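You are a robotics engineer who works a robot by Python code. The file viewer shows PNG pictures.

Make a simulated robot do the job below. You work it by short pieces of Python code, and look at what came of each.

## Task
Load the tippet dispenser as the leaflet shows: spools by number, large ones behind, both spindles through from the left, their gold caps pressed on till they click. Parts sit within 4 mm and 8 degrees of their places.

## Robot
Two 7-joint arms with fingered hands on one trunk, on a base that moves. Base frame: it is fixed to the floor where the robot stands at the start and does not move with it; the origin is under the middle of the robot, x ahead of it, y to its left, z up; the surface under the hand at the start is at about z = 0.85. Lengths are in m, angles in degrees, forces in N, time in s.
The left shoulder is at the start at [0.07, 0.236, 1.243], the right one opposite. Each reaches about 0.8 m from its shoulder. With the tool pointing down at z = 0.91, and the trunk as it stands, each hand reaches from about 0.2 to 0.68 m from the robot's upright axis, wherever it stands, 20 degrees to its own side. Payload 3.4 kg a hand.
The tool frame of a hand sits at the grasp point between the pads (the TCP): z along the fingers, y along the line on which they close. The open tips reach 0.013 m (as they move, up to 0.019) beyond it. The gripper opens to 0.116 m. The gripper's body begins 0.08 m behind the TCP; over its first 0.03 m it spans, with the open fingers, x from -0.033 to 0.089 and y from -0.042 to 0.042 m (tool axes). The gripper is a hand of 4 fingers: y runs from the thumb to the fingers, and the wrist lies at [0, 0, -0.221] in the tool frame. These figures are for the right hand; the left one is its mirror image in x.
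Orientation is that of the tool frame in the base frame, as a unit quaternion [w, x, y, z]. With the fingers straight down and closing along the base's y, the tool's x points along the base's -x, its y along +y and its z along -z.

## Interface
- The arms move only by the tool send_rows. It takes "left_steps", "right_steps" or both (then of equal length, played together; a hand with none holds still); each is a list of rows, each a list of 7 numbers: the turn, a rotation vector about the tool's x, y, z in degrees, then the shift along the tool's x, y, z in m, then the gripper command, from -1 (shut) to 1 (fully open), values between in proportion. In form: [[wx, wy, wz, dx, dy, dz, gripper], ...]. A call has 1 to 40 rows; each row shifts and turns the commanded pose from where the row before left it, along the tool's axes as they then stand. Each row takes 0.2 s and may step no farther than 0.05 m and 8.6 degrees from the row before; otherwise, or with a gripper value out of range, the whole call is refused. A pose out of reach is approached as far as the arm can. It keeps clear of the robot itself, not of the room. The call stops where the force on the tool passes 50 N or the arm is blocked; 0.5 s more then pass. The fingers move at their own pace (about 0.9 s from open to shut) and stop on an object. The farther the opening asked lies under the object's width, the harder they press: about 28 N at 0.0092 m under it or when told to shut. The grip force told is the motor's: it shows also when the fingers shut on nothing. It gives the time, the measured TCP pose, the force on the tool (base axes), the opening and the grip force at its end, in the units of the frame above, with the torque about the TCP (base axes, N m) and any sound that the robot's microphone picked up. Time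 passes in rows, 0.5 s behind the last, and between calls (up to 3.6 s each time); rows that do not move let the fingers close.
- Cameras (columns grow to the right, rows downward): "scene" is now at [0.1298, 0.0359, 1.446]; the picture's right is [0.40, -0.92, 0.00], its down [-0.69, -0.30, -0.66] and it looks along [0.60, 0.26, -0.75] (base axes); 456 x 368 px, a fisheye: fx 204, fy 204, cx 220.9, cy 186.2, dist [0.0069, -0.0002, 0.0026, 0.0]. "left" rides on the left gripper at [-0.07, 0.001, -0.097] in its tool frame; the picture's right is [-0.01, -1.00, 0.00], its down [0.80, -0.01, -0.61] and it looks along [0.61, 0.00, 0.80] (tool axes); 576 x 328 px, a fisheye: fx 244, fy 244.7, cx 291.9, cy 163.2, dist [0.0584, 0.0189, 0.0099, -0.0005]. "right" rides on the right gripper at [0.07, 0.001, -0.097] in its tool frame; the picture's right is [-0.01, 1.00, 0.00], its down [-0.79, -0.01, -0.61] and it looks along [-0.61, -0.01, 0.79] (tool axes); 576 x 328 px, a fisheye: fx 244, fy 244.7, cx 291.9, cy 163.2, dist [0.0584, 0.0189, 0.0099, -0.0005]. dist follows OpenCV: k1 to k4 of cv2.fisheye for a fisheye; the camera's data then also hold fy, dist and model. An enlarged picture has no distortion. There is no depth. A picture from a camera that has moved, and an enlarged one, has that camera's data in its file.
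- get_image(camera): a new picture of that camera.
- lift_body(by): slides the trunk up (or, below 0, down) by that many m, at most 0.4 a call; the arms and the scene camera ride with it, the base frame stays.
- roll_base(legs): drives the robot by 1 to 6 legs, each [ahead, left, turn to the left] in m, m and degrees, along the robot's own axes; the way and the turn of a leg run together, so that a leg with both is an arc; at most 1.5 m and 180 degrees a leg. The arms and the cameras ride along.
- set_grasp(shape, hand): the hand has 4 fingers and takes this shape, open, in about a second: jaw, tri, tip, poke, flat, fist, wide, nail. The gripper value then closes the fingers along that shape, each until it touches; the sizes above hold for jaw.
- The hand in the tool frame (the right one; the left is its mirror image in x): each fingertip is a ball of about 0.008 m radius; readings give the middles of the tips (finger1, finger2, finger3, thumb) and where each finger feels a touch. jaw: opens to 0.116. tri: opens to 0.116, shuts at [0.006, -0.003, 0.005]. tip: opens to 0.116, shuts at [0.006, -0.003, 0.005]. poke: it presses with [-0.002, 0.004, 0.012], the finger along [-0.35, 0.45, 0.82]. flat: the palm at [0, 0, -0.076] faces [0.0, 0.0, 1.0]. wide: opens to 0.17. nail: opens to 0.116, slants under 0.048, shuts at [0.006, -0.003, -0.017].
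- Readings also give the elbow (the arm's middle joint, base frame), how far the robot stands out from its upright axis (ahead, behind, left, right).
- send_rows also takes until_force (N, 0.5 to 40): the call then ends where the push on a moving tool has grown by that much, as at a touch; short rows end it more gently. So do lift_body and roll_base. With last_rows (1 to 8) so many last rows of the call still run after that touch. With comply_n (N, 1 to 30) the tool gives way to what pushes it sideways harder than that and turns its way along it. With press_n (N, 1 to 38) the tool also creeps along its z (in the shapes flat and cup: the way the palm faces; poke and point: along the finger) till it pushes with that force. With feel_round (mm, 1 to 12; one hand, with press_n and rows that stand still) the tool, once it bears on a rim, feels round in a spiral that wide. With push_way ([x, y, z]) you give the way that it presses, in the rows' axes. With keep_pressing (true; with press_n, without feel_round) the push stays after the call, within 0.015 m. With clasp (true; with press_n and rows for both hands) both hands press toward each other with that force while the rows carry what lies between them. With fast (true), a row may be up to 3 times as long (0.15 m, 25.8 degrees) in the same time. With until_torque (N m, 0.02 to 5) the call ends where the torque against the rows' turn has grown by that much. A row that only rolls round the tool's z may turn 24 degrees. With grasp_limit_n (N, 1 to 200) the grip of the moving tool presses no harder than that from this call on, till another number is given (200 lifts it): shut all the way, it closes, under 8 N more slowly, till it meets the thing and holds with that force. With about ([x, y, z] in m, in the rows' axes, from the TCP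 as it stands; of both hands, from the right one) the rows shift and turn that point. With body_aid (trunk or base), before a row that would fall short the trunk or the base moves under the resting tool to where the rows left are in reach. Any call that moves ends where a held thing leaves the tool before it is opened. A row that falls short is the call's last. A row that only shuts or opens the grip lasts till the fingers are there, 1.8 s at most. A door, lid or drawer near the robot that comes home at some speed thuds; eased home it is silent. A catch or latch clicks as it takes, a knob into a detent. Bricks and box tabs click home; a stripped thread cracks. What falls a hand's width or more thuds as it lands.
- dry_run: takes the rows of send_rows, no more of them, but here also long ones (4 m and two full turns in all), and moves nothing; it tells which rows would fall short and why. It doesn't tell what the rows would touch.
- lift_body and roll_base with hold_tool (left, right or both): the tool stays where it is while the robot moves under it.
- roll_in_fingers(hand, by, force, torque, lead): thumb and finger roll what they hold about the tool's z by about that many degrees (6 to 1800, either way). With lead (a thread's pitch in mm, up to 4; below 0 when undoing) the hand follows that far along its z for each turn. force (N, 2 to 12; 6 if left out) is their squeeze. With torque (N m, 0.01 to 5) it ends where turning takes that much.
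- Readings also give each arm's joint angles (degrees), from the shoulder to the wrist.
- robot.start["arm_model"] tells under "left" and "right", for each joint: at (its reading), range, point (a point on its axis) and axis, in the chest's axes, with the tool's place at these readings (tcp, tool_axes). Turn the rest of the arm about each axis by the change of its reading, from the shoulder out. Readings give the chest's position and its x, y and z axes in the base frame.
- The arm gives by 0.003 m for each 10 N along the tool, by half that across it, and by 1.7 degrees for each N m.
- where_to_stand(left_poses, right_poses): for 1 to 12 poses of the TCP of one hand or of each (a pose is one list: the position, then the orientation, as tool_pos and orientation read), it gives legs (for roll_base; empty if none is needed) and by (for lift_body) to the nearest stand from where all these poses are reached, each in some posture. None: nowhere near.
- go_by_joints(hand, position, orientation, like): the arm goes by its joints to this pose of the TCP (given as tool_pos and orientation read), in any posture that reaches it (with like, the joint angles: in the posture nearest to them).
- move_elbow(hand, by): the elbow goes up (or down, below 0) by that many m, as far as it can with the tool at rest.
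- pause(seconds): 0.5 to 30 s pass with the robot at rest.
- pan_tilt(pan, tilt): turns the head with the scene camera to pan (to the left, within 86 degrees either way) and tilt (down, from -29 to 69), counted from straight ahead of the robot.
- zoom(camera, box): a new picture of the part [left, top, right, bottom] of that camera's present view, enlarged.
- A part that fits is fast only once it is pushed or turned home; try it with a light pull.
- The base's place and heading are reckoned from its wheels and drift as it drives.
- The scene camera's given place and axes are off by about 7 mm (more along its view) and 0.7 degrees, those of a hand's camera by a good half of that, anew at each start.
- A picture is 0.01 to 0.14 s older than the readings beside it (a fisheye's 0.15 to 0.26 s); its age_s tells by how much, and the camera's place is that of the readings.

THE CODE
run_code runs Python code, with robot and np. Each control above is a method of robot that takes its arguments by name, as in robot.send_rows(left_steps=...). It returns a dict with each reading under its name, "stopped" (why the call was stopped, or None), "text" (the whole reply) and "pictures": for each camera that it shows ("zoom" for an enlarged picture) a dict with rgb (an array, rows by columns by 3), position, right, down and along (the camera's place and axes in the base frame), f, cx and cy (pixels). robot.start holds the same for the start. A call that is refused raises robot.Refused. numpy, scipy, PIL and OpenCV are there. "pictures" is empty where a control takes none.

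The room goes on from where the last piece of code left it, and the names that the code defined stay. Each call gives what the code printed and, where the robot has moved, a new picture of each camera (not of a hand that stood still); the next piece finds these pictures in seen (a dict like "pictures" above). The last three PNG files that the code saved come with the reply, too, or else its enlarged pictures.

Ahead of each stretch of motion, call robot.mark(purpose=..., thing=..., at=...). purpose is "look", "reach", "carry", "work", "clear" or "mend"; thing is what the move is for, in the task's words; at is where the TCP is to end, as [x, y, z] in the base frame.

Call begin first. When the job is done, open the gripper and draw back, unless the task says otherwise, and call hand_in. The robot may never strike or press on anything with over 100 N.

Request:
begin()

```text
The code runs in /workdir/runs/start0.
clock: 0.0
left_tool_pos: [0.3306, 0.3418, 1.0905]
left_orientation: [-0.001, 0.0, 1.0, -0.001]
left_force: [-0.1, -0.3, -0.5]
left_torque: [0.02, -0.01, -0.02]
left_opening: 0.1158
left_grip_force: 0.0
left_shape: jaw
left_fingertips: [[-0.0193, 0.0654, 0.0047], [0.0192, 0.0662, 0.005], [0.019, -0.0656, 0.0045], [-0.0191, -0.0658, 0.0049]]
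left_joint angles: [22.4, 106.7, -13.3, 132.6, -72.1, 86.7, -53.1]
left_elbow: [0.0683, 0.4981, 1.3226]
right_tool_pos: [0.4711, 0.0554, 1.1608]
right_orientation: [0.0, 0.0, 1.0, -0.001]
right_force: [0.6, -0.6, -0.1]
right_torque: [-0.03, 0.03, 0.0]
right_opening: 0.1159
right_grip_force: 0.1
right_shape: jaw
right_fingertips: [[0.02, 0.0663, 0.0053], [-0.0192, 0.0662, 0.0048], [-0.0197, -0.0655, 0.0048], [0.0193, -0.0657, 0.0058]]
right_joint angles: [90.5, -3.4, -62.6, 67.4, 79.2, -115.3, -21.5]
right_elbow: [0.3436, -0.1938, 1.2595]
trunk travel left (down, up): [-0.75, 0.19]
robot x, y, heading: [-0.0019, 0.0017, -0.0]
stands out: [0.518, 0.263, 0.576, 0.294]
chest position: [0.003, 0.002, 1.2432]
chest axes: [[1.0, 0.0, -0.0023], [0.0, 1.0, -0.0016], [0.0023, 0.0016, 1.0]]
head pan, tilt: [23.7, 48.8]
at 0 s; pictures: scene, right, left
```

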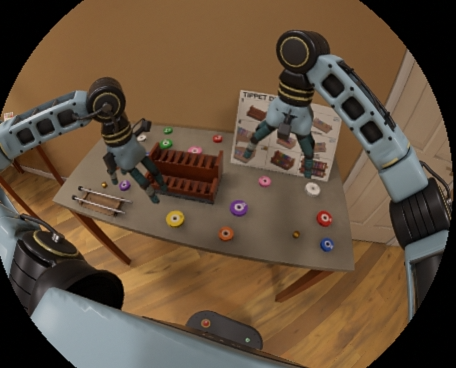

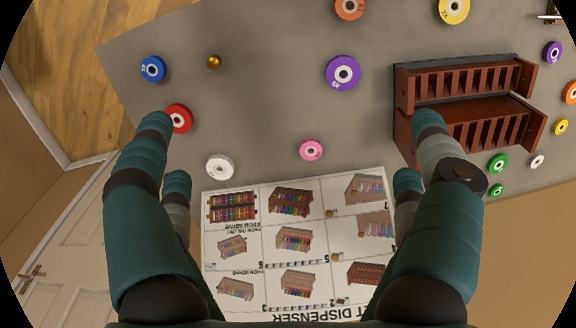

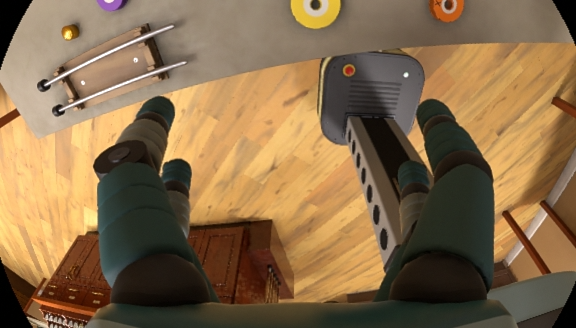

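```python
import numpy as np, cv2
from PIL import Image
print(robot.start.keys())
for k,v in robot.start['pictures'].items():
    print(k,{a:b for a,b in v.items() if a!='rgb'})
print(robot.start['arm_model'])
r=robot.zoom(camera='right',box=[195,160,405,328])
z=r['pictures']['zoom']; print(z['rgb'].shape,{a:b for a,b in z.items() if a!='rgb'})
Image.fromarray(z['rgb'][::-1,::-1]).save('a.png')
r=robot.zoom(camera='scene',box=[225,80,345,190])
z=r['pictures']['zoom']; print(z['rgb'].shape)
Image.fromarray(z['rgb']).save('b.png')
r=robot.zoom(camera='scene',box=[50,100,260,260])
z=r['pictures']['zoom']; print(z['rgb'].shape)
Image.fromarray(z['rgb']).save('c.png')
```

```text
dict_keys(['stopped', 'text', 'clock', 'left_tool_pos', 'left_orientation', 'left_force', 'left_torque', 'left_opening', 'left_grip_force', 'left_shape', 'left_fingertips', 'left_joint angles', 'left_elbow', 'right_tool_pos', 'right_orientation', 'right_force', 'right_torque', 'right_opening', 'right_grip_force', 'right_shape', 'right_fingertips', 'right_joint angles', 'right_elbow', 'trunk travel left (down, up)', 'robot x, y, heading', 'stands out', 'chest position', 'chest axes', 'head pan, tilt', 'pictures', 'arm_model'])
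scene {'position': array([0.1298, 0.0359, 1.446 ]), 'right': array([ 4.017e-01, -9.158e-01,  6.000e-04]), 'down': array([-0.6911, -0.3035, -0.656 ]), 'along': array([ 0.6009,  0.2631, -0.7548]), 'f': 204.0, 'cx': 220.9, 'cy': 186.2, 'fy': 204.0, 'dist': array([ 0.0069, -0.0002,  0.0026,  0.    ]), 'model': 'fisheye', 'age_s': 0.243}
right {'position': array([0.402 , 0.0541, 1.2599]), 'right': array([ 7.9e-03,  1.0e+00, -4.0e-04]), 'down': array([ 0.7953, -0.006 ,  0.6062]), 'along': array([ 0.6061, -0.0051, -0.7953]), 'f': 244.0, 'cx': 291.9, 'cy': 163.2, 'fy': 244.7, 'dist': array([ 0.0584,  0.0189,  0.0099, -0.0005]), 'model': 'fisheye', 'age_s': 0.22}
left {'position': array([0.3999, 0.343 , 1.1874]), 'right': array([ 0.01  , -1.    ,  0.0019]), 'down': array([-0.7945, -0.0068,  0.6072]), 'along': array([-0.6072, -0.0076, -0.7945]), 'f': 244.0, 'cx': 291.9, 'cy': 163.2, 'fy': 244.7, 'dist': array([ 0.0584,  0.0189,  0.0099, -0.0005]), 'model': 'fisheye', 'age_s': 0.174}
{'left': {'at': [22.4, 106.65, -13.31, 132.57, -72.1, 86.75, -53.09], 'range': [[-66.0, 170.0], [-23.0, 147.0], [-147.0, 147.0], [2.0, 144.0], [-164.0, 164.0], [-115.0, 115.0], [-172.0, 172.0]], 'point': [[0.0671, 0.1671, 0.0005], [0.0671, 0.234, 0.0006], [0.0581, 0.3126, 0.0225], [0.0653, 0.4978, 0.0783], [0.1596, 0.4611, 0.0818], [0.3244, 0.3374, 0.0704], [0.3246, 0.3375, 0.0154]], 'axis': [[0.0, -1.0, -0.0016], [0.9236, -0.0006, 0.3833], [0.1098, -0.9576, -0.2662], [0.1448, 0.2804, -0.9489], [-0.7985, 0.5994, 0.0553], [0.6005, 0.7996, 0.004], [-0.0035, -0.0023, 1.0]], 'slides': [False, False, False, False, False, False, False], 'tcp': [0.3251, 0.3379, -0.151], 'tool_axes': [[-1.0, 0.0, -0.0035], [0.0, 1.0, 0.0023], [0.0035, 0.0023, -1.0]]}, 'right': {'at': [90.5, -3.41, -62.57, 67.43, 79.18, -115.3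, -21.48], 'range': [[-66.0, 170.0], [-23.0, 147.0], [-147.0, 147.0], [2.0, 144.0], [-164.0, 164.0], [-115.0, 115.0], [-172.0, 172.0]], 'point': [[0.0671, -0.1712, 0.0], [0.0671, -0.2381, -0.0001], [0.149, -0.2332, 0.0008], [0.3384, -0.1965, 0.0161], [0.3975, -0.123, 0.0532], [0.4655, 0.0504, 0.142], [0.4657, 0.0505, 0.087]], 'axis': [[0.0, -1.0, -0.0016], [0.0111, 0.0016, -0.9999], [0.9982, 0.0595, 0.0112], [0.0176, -0.4613, 0.8871], [0.3295, 0.8403, 0.4304], [0.9305, -0.3663, 0.0027], [0.0038, 0.0021, -1.0]], 'slides': [False, False, False, False, False, False, False], 'tcp': [0.4664, 0.0509, -0.0794], 'tool_axes': [[-1.0, 0.0001, -0.0038], [0.0001, 1.0, 0.0021], [0.0038, 0.0021, -1.0]]}}
(576, 576, 3) {'position': array([0.402 , 0.0541, 1.2599]), 'right': array([ 7.9e-03,  1.0e+00, -4.0e-04]), 'down': array([ 0.7953, -0.006 ,  0.6062]), 'along': array([ 0.6061, -0.0051, -0.7953]), 'f': 555.2, 'cx': 263.2, 'cy': 64.4, 'age_s': 0.22}
(456, 456, 3)
(456, 456, 3)
at 0 s; pictures: a.png, b.png, c.png
```

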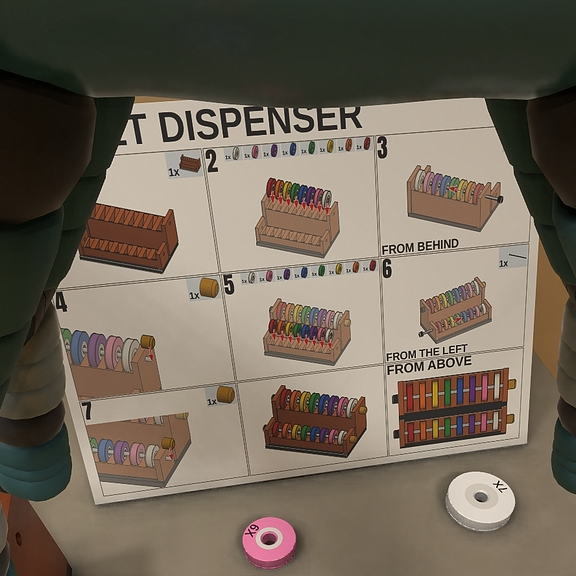

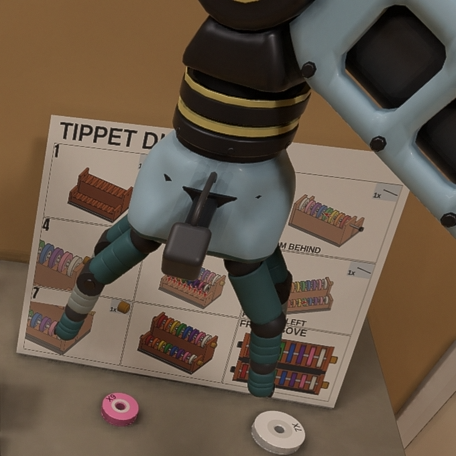

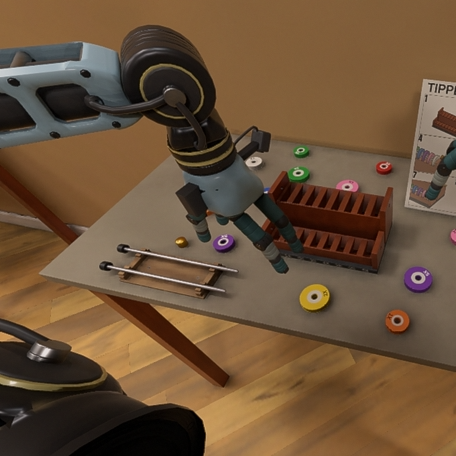

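```python
def Z(cam,box,name,flip=False,scale=1):
    r=robot.zoom(camera=cam,box=box)
    z=r['pictures']['zoom']
    im=z['rgb'][::-1,::-1] if flip else z['rgb']
    im=Image.fromarray(np.ascontiguousarray(im))
    if scale!=1: im=im.resize((int(im.width*scale),int(im.height*scale)),Image.LANCZOS)
    im.save(name)
    return z
Z('right',[200,180,265,240],'a.png',True,1.6)
Z('right',[260,245,335,320],'b.png',True,1.6)
Z('right',[260,180,330,262],'c.png',True,1.6)
```

```text
at 0 s; pictures: a.png, b.png, c.png
```

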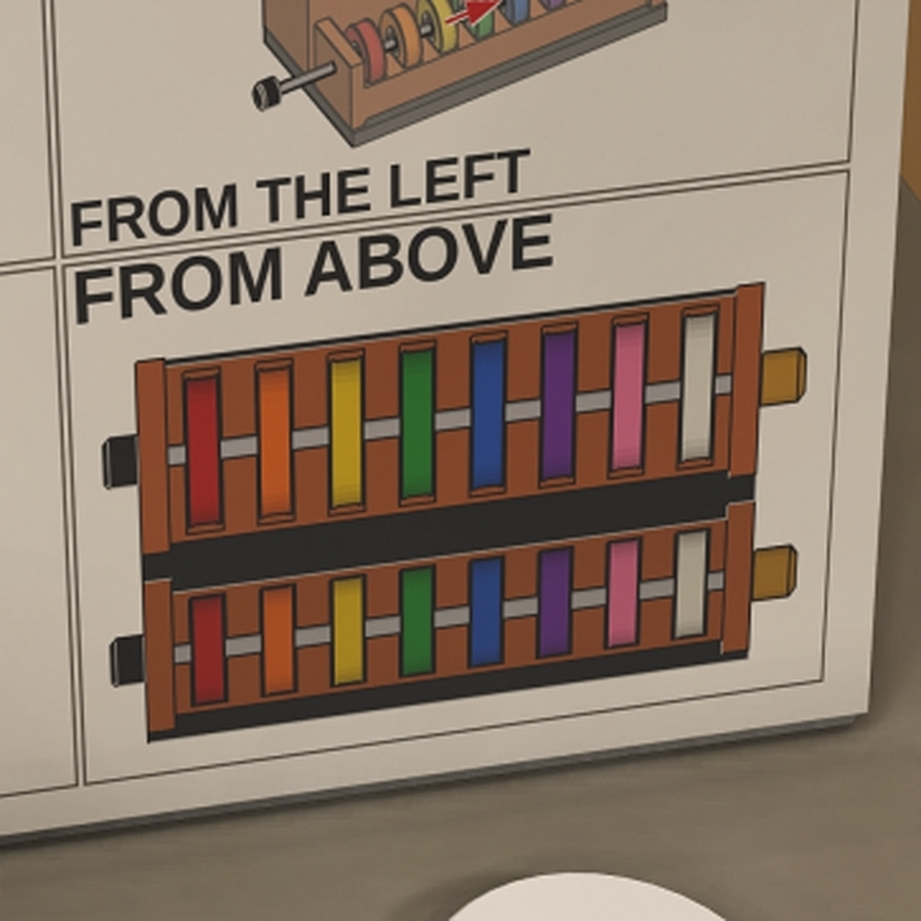

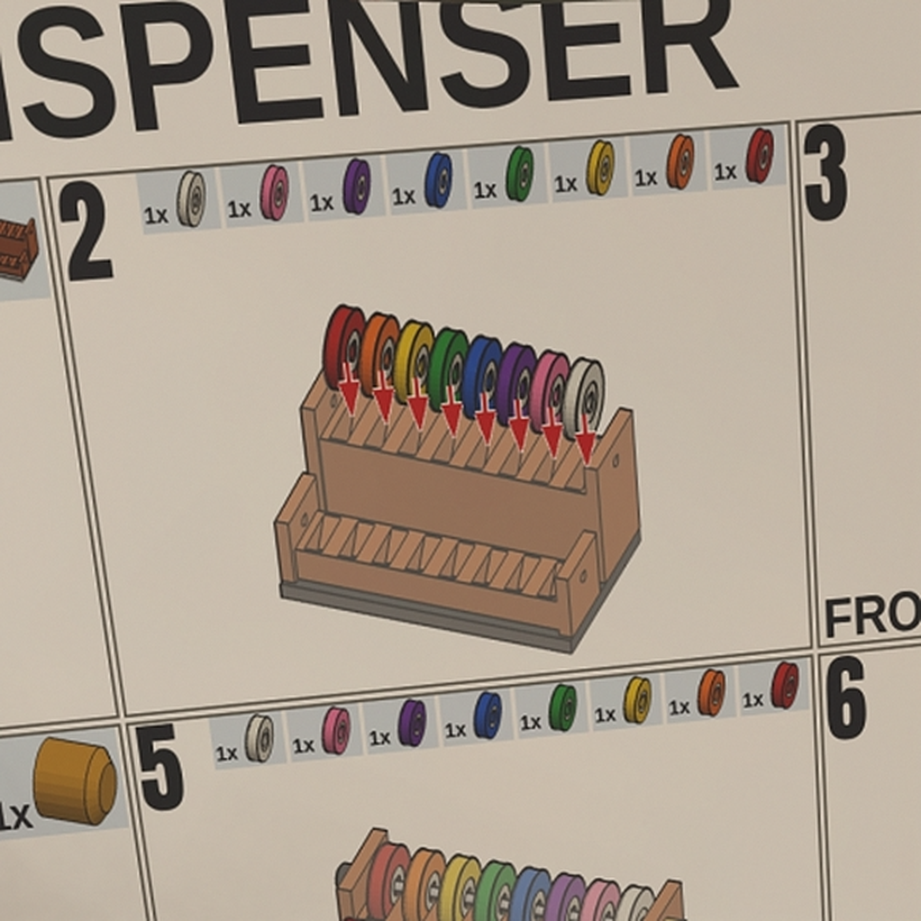

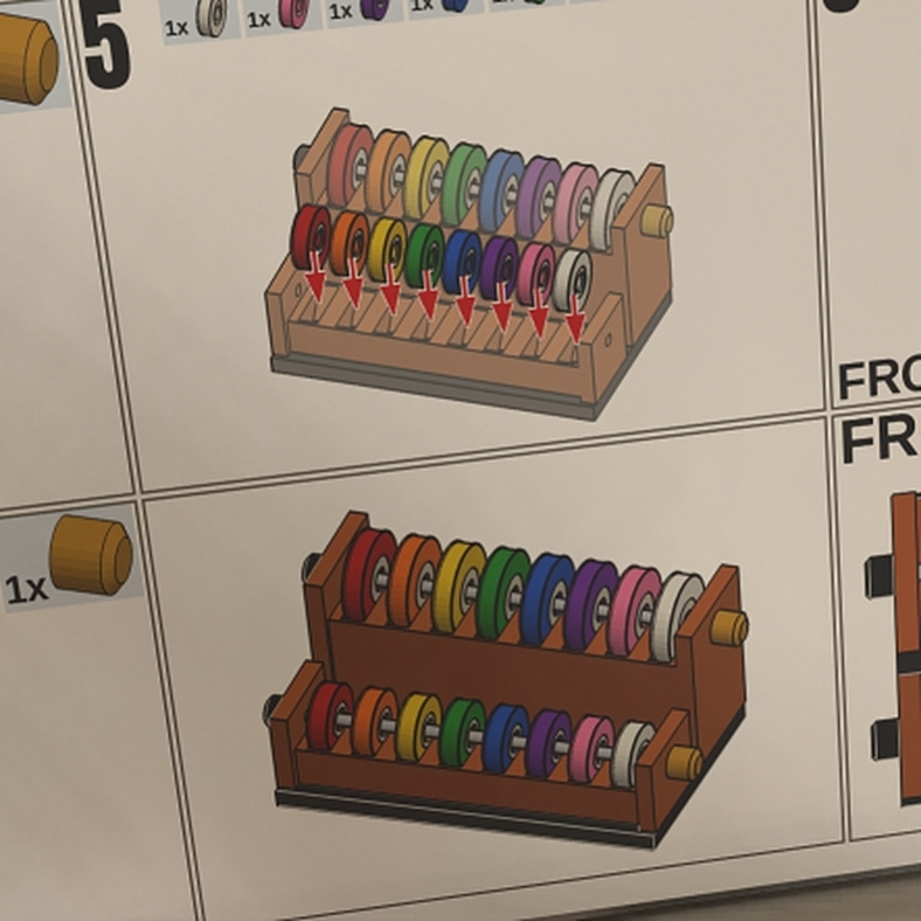

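```python
Z('right',[200,225,275,310],'a.png',True,1.6)
Z('right',[320,170,400,255],'b.png',True,1.6)
Z('right',[385,40,555,180],'c.png',True,1.6)
```

```text
at 0 s; pictures: a.png, b.png, c.png
```

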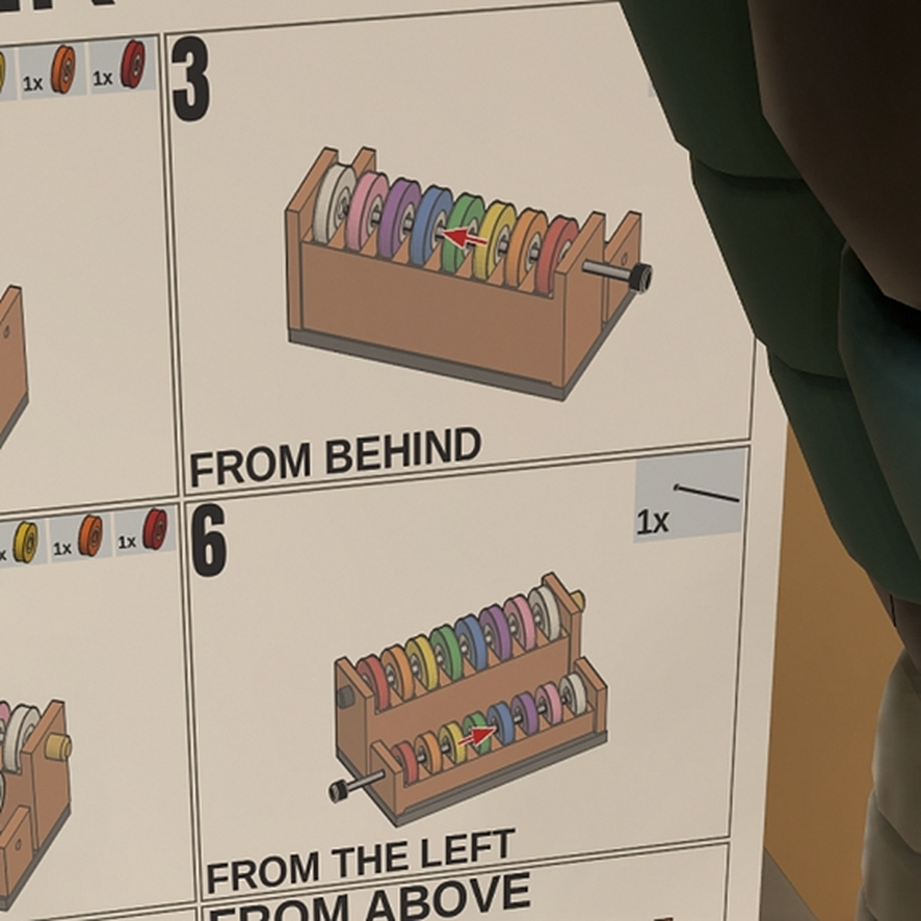

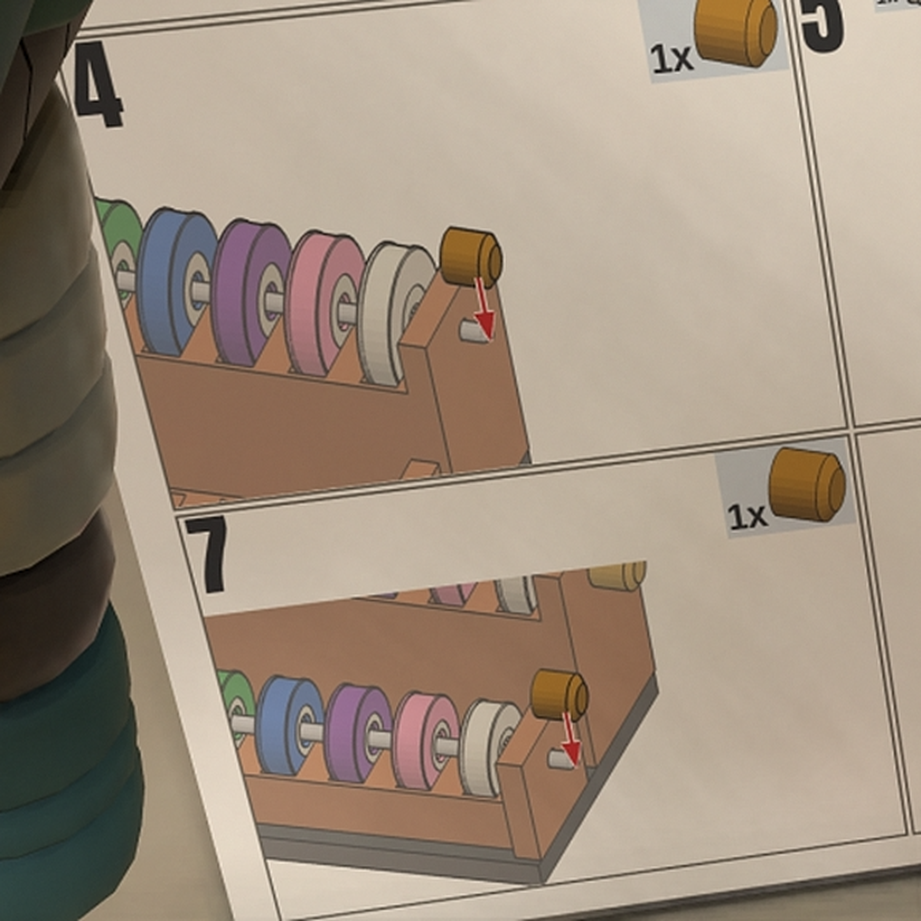

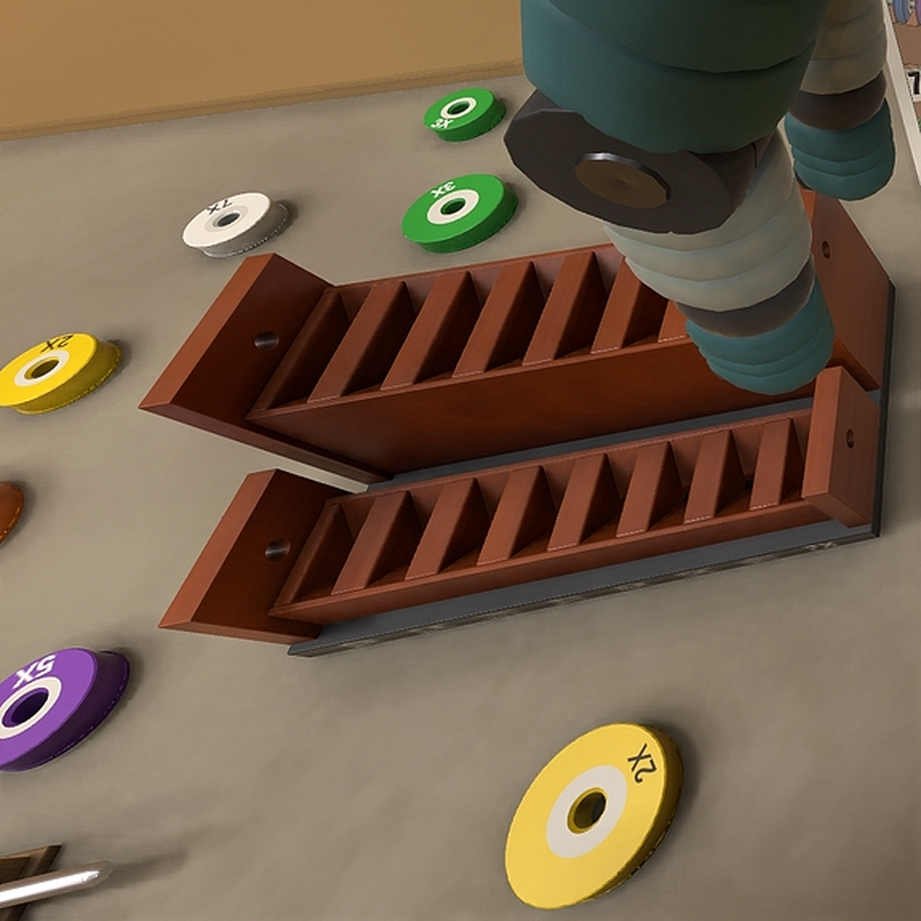

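```python
import pickle, os
from scipy.spatial.transform import Rotation as Rot
from scipy.optimize import least_squares
np.set_printoptions(precision=4,suppress=True,linewidth=160)
def camR(c): return np.stack([c['right'],c['down'],c['along']],1)  # cam->base
def proj(c,P):
    P=np.asarray(P,float); q=(P-c['position'])@camR(c)
    if c.get('model')=='fisheye':
        r=np.hypot(q[...,0],q[...,1]); th=np.arctan2(r,q[...,2]); k=c['dist']
        td=th*(1+k[0]*th**2+k[1]*th**4+k[2]*th**6+k[3]*th**8)
        s=td/np.maximum(r,1e-9)
        return np.stack([c['f']*s*q[...,0]+c['cx'],c.get('fy',c['f'])*s*q[...,1]+c['cy']],-1)
    return np.stack([c['f']*q[...,0]/q[...,2]+c['cx'],c.get('fy',c['f'])*q[...,1]/q[...,2]+c['cy']],-1)
def ray(c,uv):
    uv=np.asarray(uv,float)
    x=(uv[...,0]-c['cx'])/c['f']; y=(uv[...,1]-c['cy'])/c.get('fy',c['f'])
    if c.get('model')=='fisheye':
        td=np.hypot(x,y); th=td.copy(); k=c['dist']
        for i in range(20):
            f=th*(1+k[0]*th**2+k[1]*th**4+k[2]*th**6+k[3]*th**8)-td
            d=1+3*k[0]*th**2+5*k[1]*th**4+7*k[2]*th**6+9*k[3]*th**8
            th=th-f/d
        s=np.sin(th)/np.maximum(td,1e-9)
        q=np.stack([x*s,y*s,np.cos(th)],-1)
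    else:
        q=np.stack([x,y,np.ones_like(x)],-1); q=q/np.linalg.norm(q,axis=-1,keepdims=True)
    return q@camR(c).T
def onz(c,uv,z):
    d=ray(c,uv); t=(z-c['position'][2])/d[...,2]
    return c['position']+d*t[...,None] if d.ndim>1 else c['position']+d*t
def tri(obs):
    A=np.zeros((3,3)); b=np.zeros(3)
    for c,uv in obs:
        d=ray(c,uv); M=np.eye(3)-np.outer(d,d); A+=M; b+=M@c['position']
    p=np.linalg.solve(A,b)
    return p,[float(np.linalg.norm(np.cross(p-c['position'],ray(c,uv)))) for c,uv in obs]
def ortho(c,z,x0,x1,y0,y1,res=0.001):
    xs=np.arange(x1,x0,-res); ys=np.arange(y1,y0,-res)
    X,Y=np.meshgrid(xs,ys,indexing='ij')
    P=np.stack([X,Y,np.full_like(X,z)],-1)
    uv=proj(c,P).astype(np.float32)
    return cv2.remap(c['rgb'],uv[...,0],uv[...,1],cv2.INTER_CUBIC)
def grid(im,x1,y1,res,step=0.1):
    im=im.copy()
    for x in np.arange(-1,2,step):
        r=int(round((x1-x)/res))
        if 0<=r<im.shape[0]:
            cv2.line(im,(0,r),(im.shape[1],r),(255,255,255),1); cv2.putText(im,'%.2f'%x,(2,r-2),0,0.4,(255,255,0),1)
    for y in np.arange(-1,2,step):
        cc=int(round((y1-y)/res))
        if 0<=cc<im.shape[1]:
            cv2.line(im,(cc,0),(cc,im.shape[0]),(255,255,255),1); cv2.putText(im,'%.2f'%y,(cc+2,12),0,0.4,(255,255,0),1)
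    return im
S0=robot.start['pictures']
ims=[]
for k,n in zip(['scene','right','left'],'abc'):
    im=grid(ortho(S0[k],0.86,0.15,0.95,-0.35,0.95),0.95,0.95,0.001)
    Image.fromarray(im).save(n+'.png')
for nm,a in [('yellowL',[('scene',(175.5,217.5)),('right',(454,7)),('left',(315.5,5))]),('orange',[('scene',(226.5,233)),('right',(349.5,5)),('left',(447.5,4))]),('purpleL',[('scene',(238.5,207.5)),('right',(343.5,73.5))]),('blue',[('scene',(327,244.5)),('right',(152.5,69))]),('white',[('scene',(312.5,188)),('right',(219.5,168))])]:
    print(nm,tri([(S0[k],uv) for k,uv in a]))
```

```text
yellowL (array([0.3929, 0.3139, 0.875 ]), [0.004605222119032015, 0.0054635527833014515, 0.001038798532065915])
orange (array([0.4128, 0.1409, 0.8696]), [0.002896232470288186, 0.005244680562214787, 0.00284934963581439])
purpleL (array([0.5116, 0.1363, 0.8868]), [0.002561174692307273, 0.0025609969984766424])
blue (array([ 0.4934, -0.1859,  0.8728]), [0.00048104074546910004, 0.0004810355915551761])
white (array([ 0.685 , -0.089 ,  0.9062]), [0.0036209996646795013, 0.0036204554490145645])
at 0 s; pictures: a.png, b.png, c.png
```

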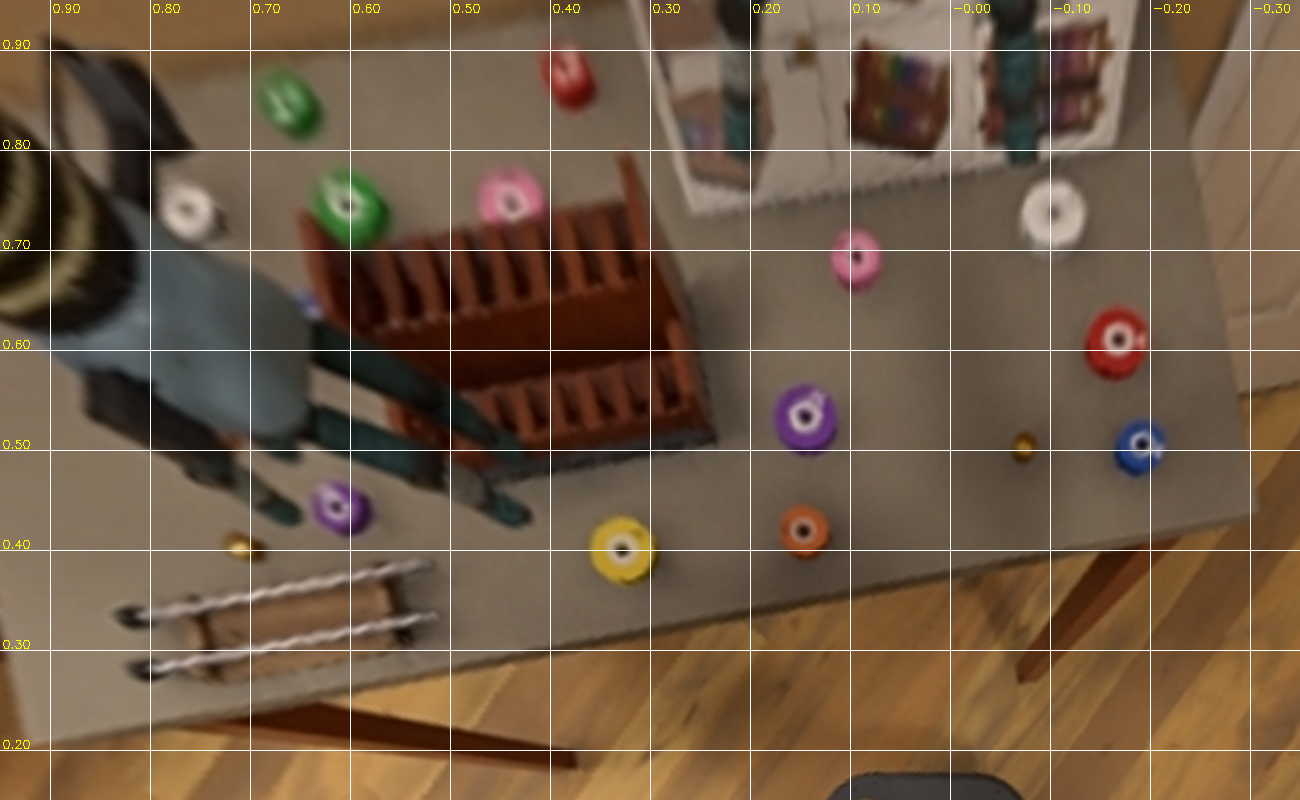

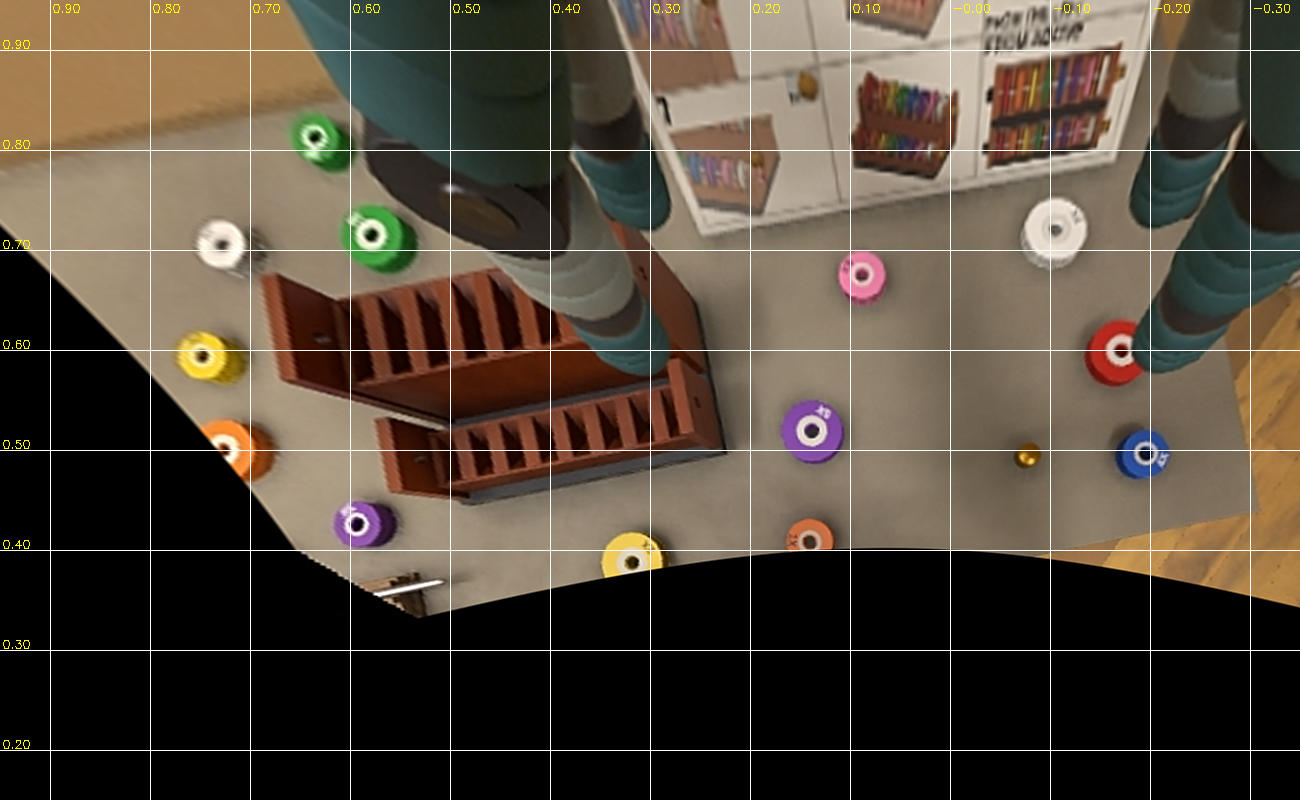

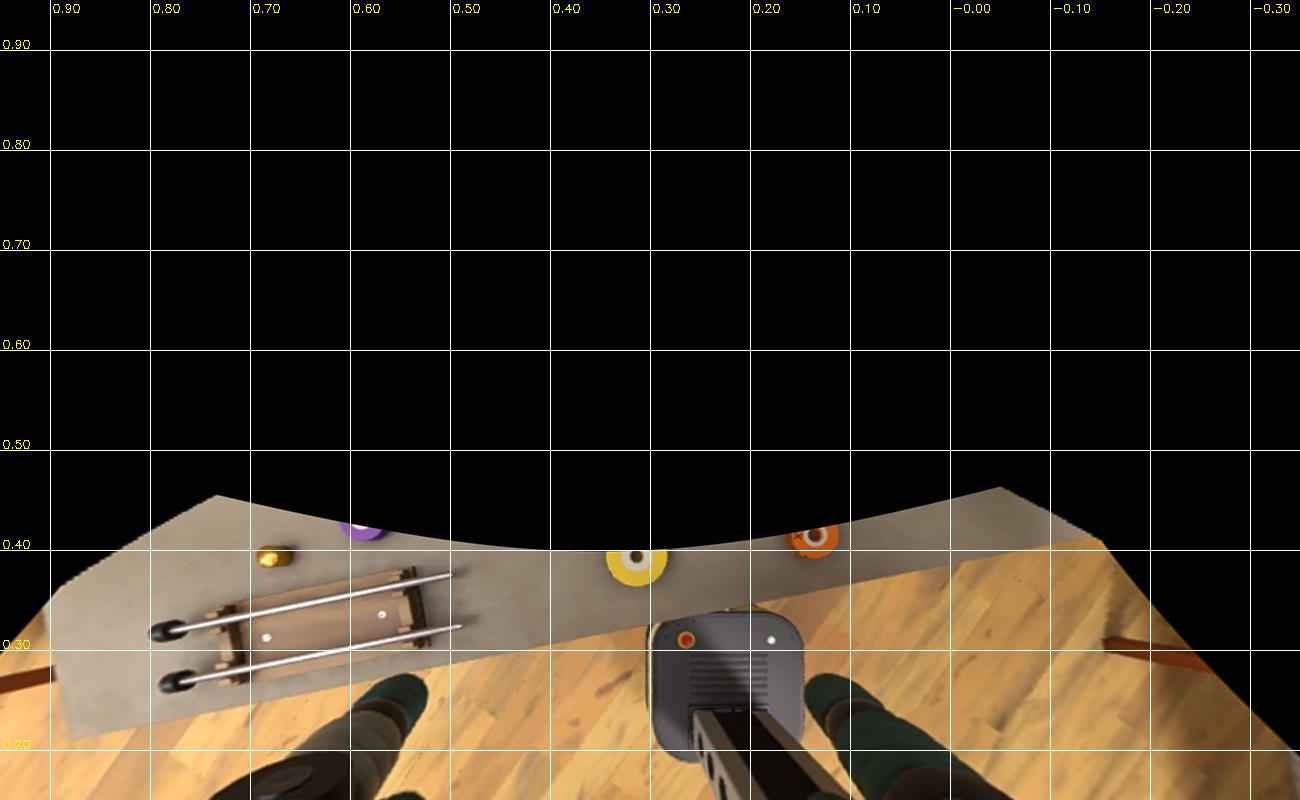

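```python
Z('scene',[90,100,175,210],'a.png',False,2)
Z('scene',[140,135,230,215],'b.png',False,2)
Z('left',[30,10,200,125],'c.png',False,1.6)
```

```text
at 0 s; pictures: a.png, b.png, c.png
```

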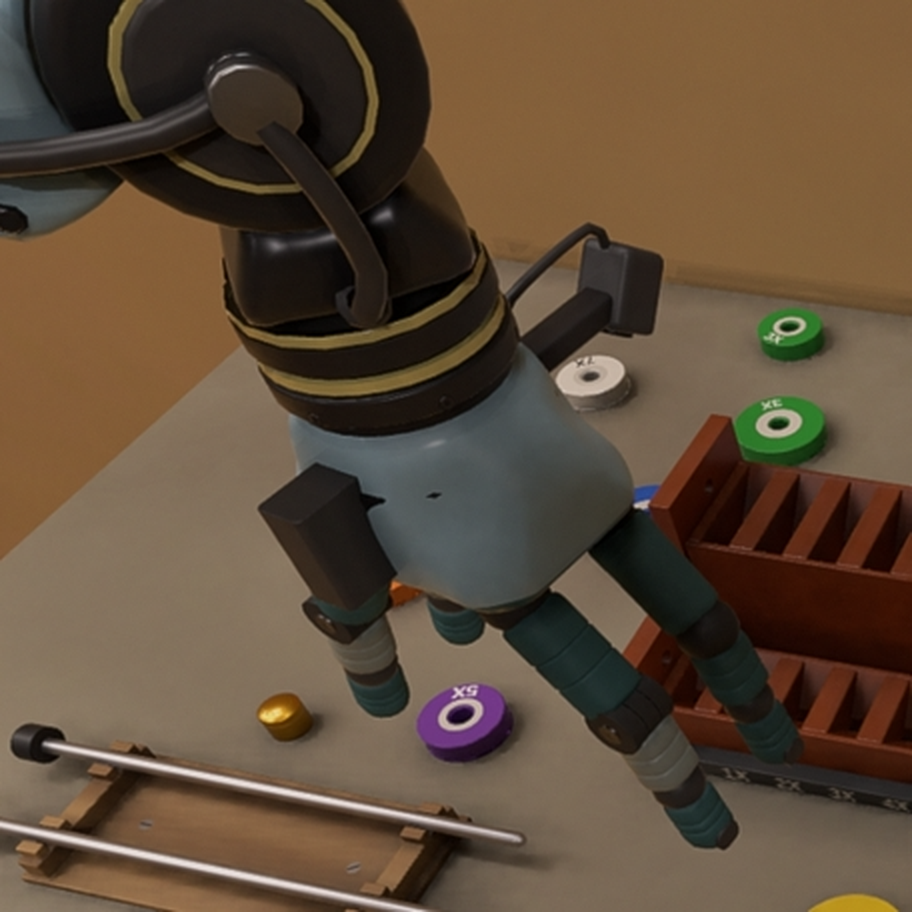

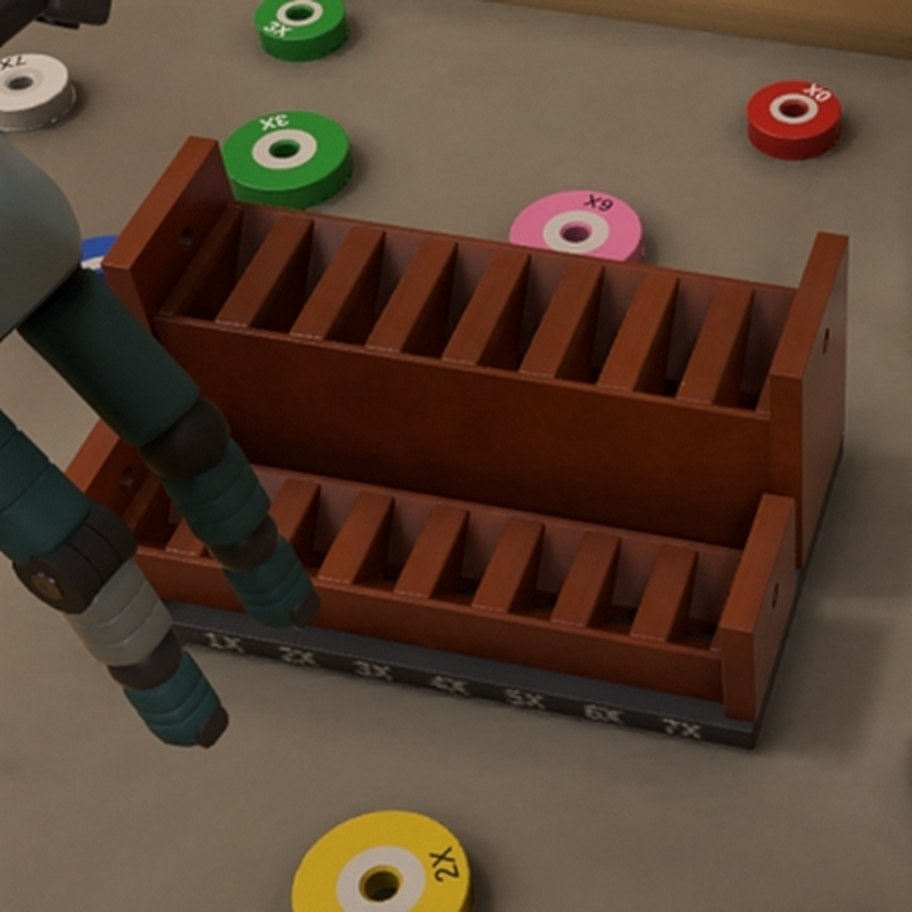

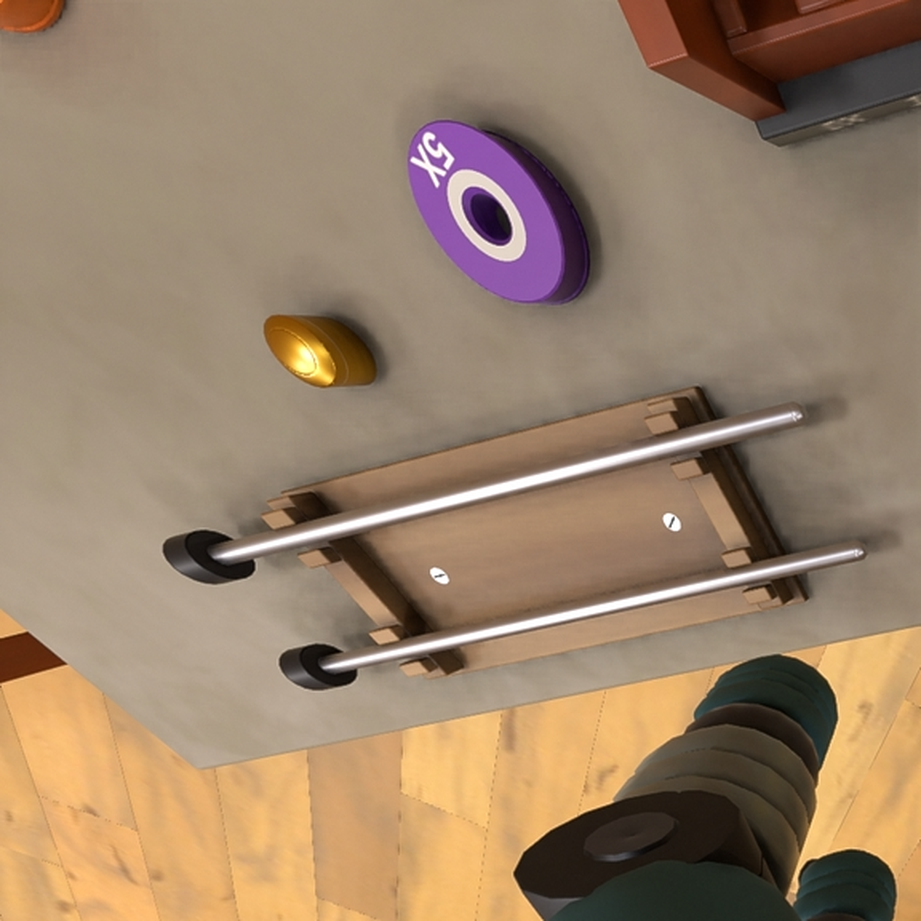

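```python
def pose(r,h):
    q=r[h+'_orientation']; return np.array(r[h+'_tool_pos'],float),Rot.from_quat([q[1],q[2],q[3],q[0]]).as_matrix()
def show(z,name,pts=(),lines=(),scale=2,flip=False):
    im=cv2.resize(z['rgb'],None,fx=scale,fy=scale,interpolation=cv2.INTER_CUBIC)
    for a,b in lines:
        P=np.linspace(a,b,12); uv=(proj(z,P)+0.5)*scale-0.5
        cv2.polylines(im,[np.round(uv*16).astype(np.int32)],False,(0,255,255),1,cv2.LINE_AA,4)
    for p in pts:
        uv=(proj(z,p)+0.5)*scale-0.5
        if np.all(np.abs(uv)<1e4): cv2.drawMarker(im,tuple(int(round(x)) for x in uv),(0,255,0),cv2.MARKER_CROSS,10,1)
    if flip: im=im[::-1,::-1]
    Image.fromarray(np.ascontiguousarray(im)).save(name)
def boxlines(lo,hi,p=np.zeros(3),R=np.eye(3)):
    L=[]
    import itertools
    C=list(itertools.product(*zip(lo,hi)))
    for i,a in enumerate(C):
        for b in C[i+1:]:
            if sum(x!=y for x,y in zip(a,b))==1: L.append((p+R@np.array(a),p+R@np.array(b)))
    return L
def zoom(cam,box): return robot.zoom(camera=cam,box=[float(b) for b in box])['pictures']['zoom']
st=robot.start
p,R=pose(st,'left')
z=zoom('scene',[85,90,195,210])
show(z,'a.png',[p+R@np.array(t) for t in st['left_fingertips']]+[S0['left']['position'],p,p+R@[0,0,-0.221]],boxlines([-0.089,-0.042,-0.11],[0.033,0.042,-0.08],p,R))
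p,R=pose(st,'right')
z=zoom('scene',[225,60,345,185])
show(z,'b.png',[p+R@np.array(t) for t in st['right_fingertips']]+[S0['right']['position'],p,p+R@[0,0,-0.221]],boxlines([-0.033,-0.042,-0.11],[0.089,0.042,-0.08],p,R))
```

```text
at 0 s; pictures: a.png, b.png
```

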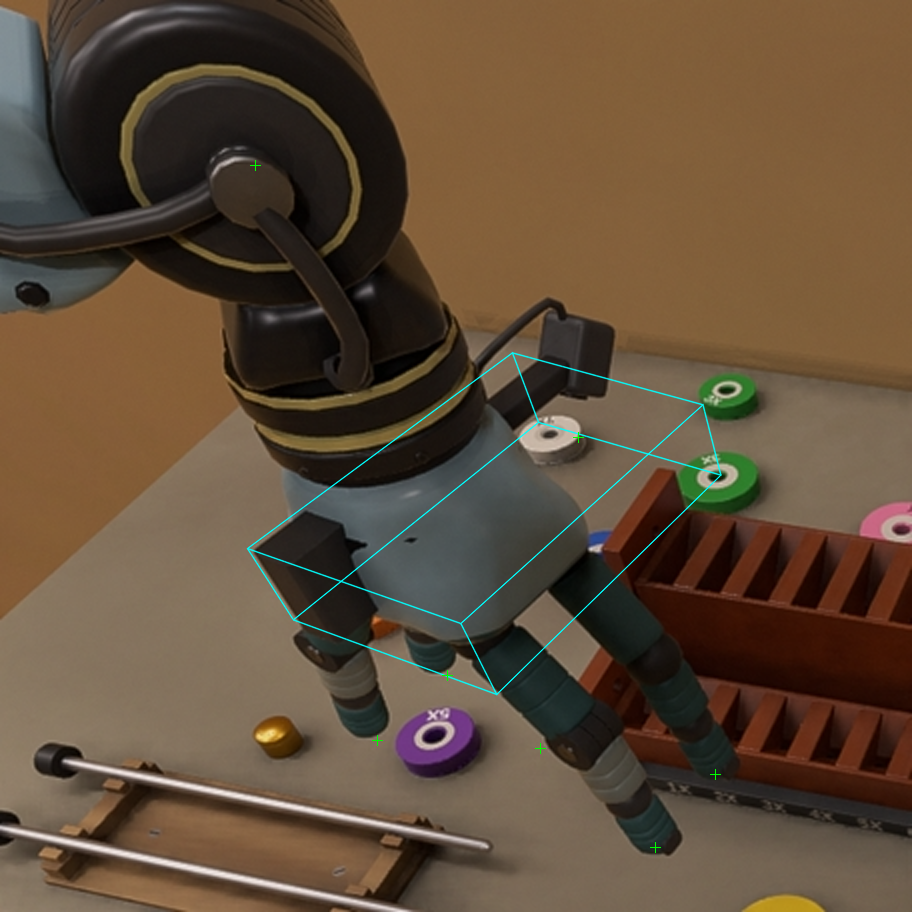

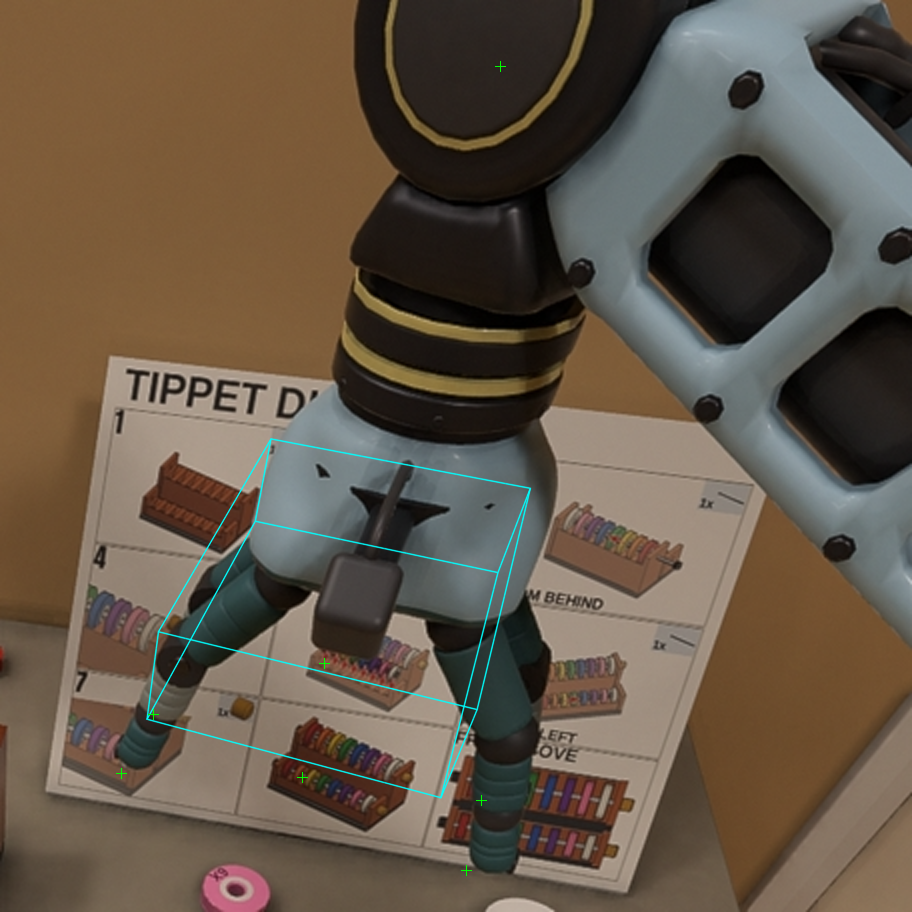

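```python
DB={}
def keep(name,cam,box,r=None,scale=None,save=None,flip=False):
    z=zoom(cam,box); z['cam']=cam; DB[name]=z
    if save:
        sc=scale or (2 if cam=='scene' else 2)
        show(z,save,scale=sc,flip=flip)
    return z
keep('s0_disp','scene',[140,135,230,215],save='a.png')
keep('r0_dispR','right',[380,40,480,160],save='b.png')
keep('r0_dispL','right',[455,40,555,160],save='c.png')
keep('l0_a','left',[30,10,200,125])
for k in S0: DB[k+'0']=dict(S0[k],cam=k)
for k in ['s0_disp','r0_dispR','r0_dispL']: print(k,DB[k]['f'])
```

```text
s0_disp 964.0
r0_dispR 909.0
r0_dispL 629.6
at 0 s; pictures: a.png, b.png, c.png
```

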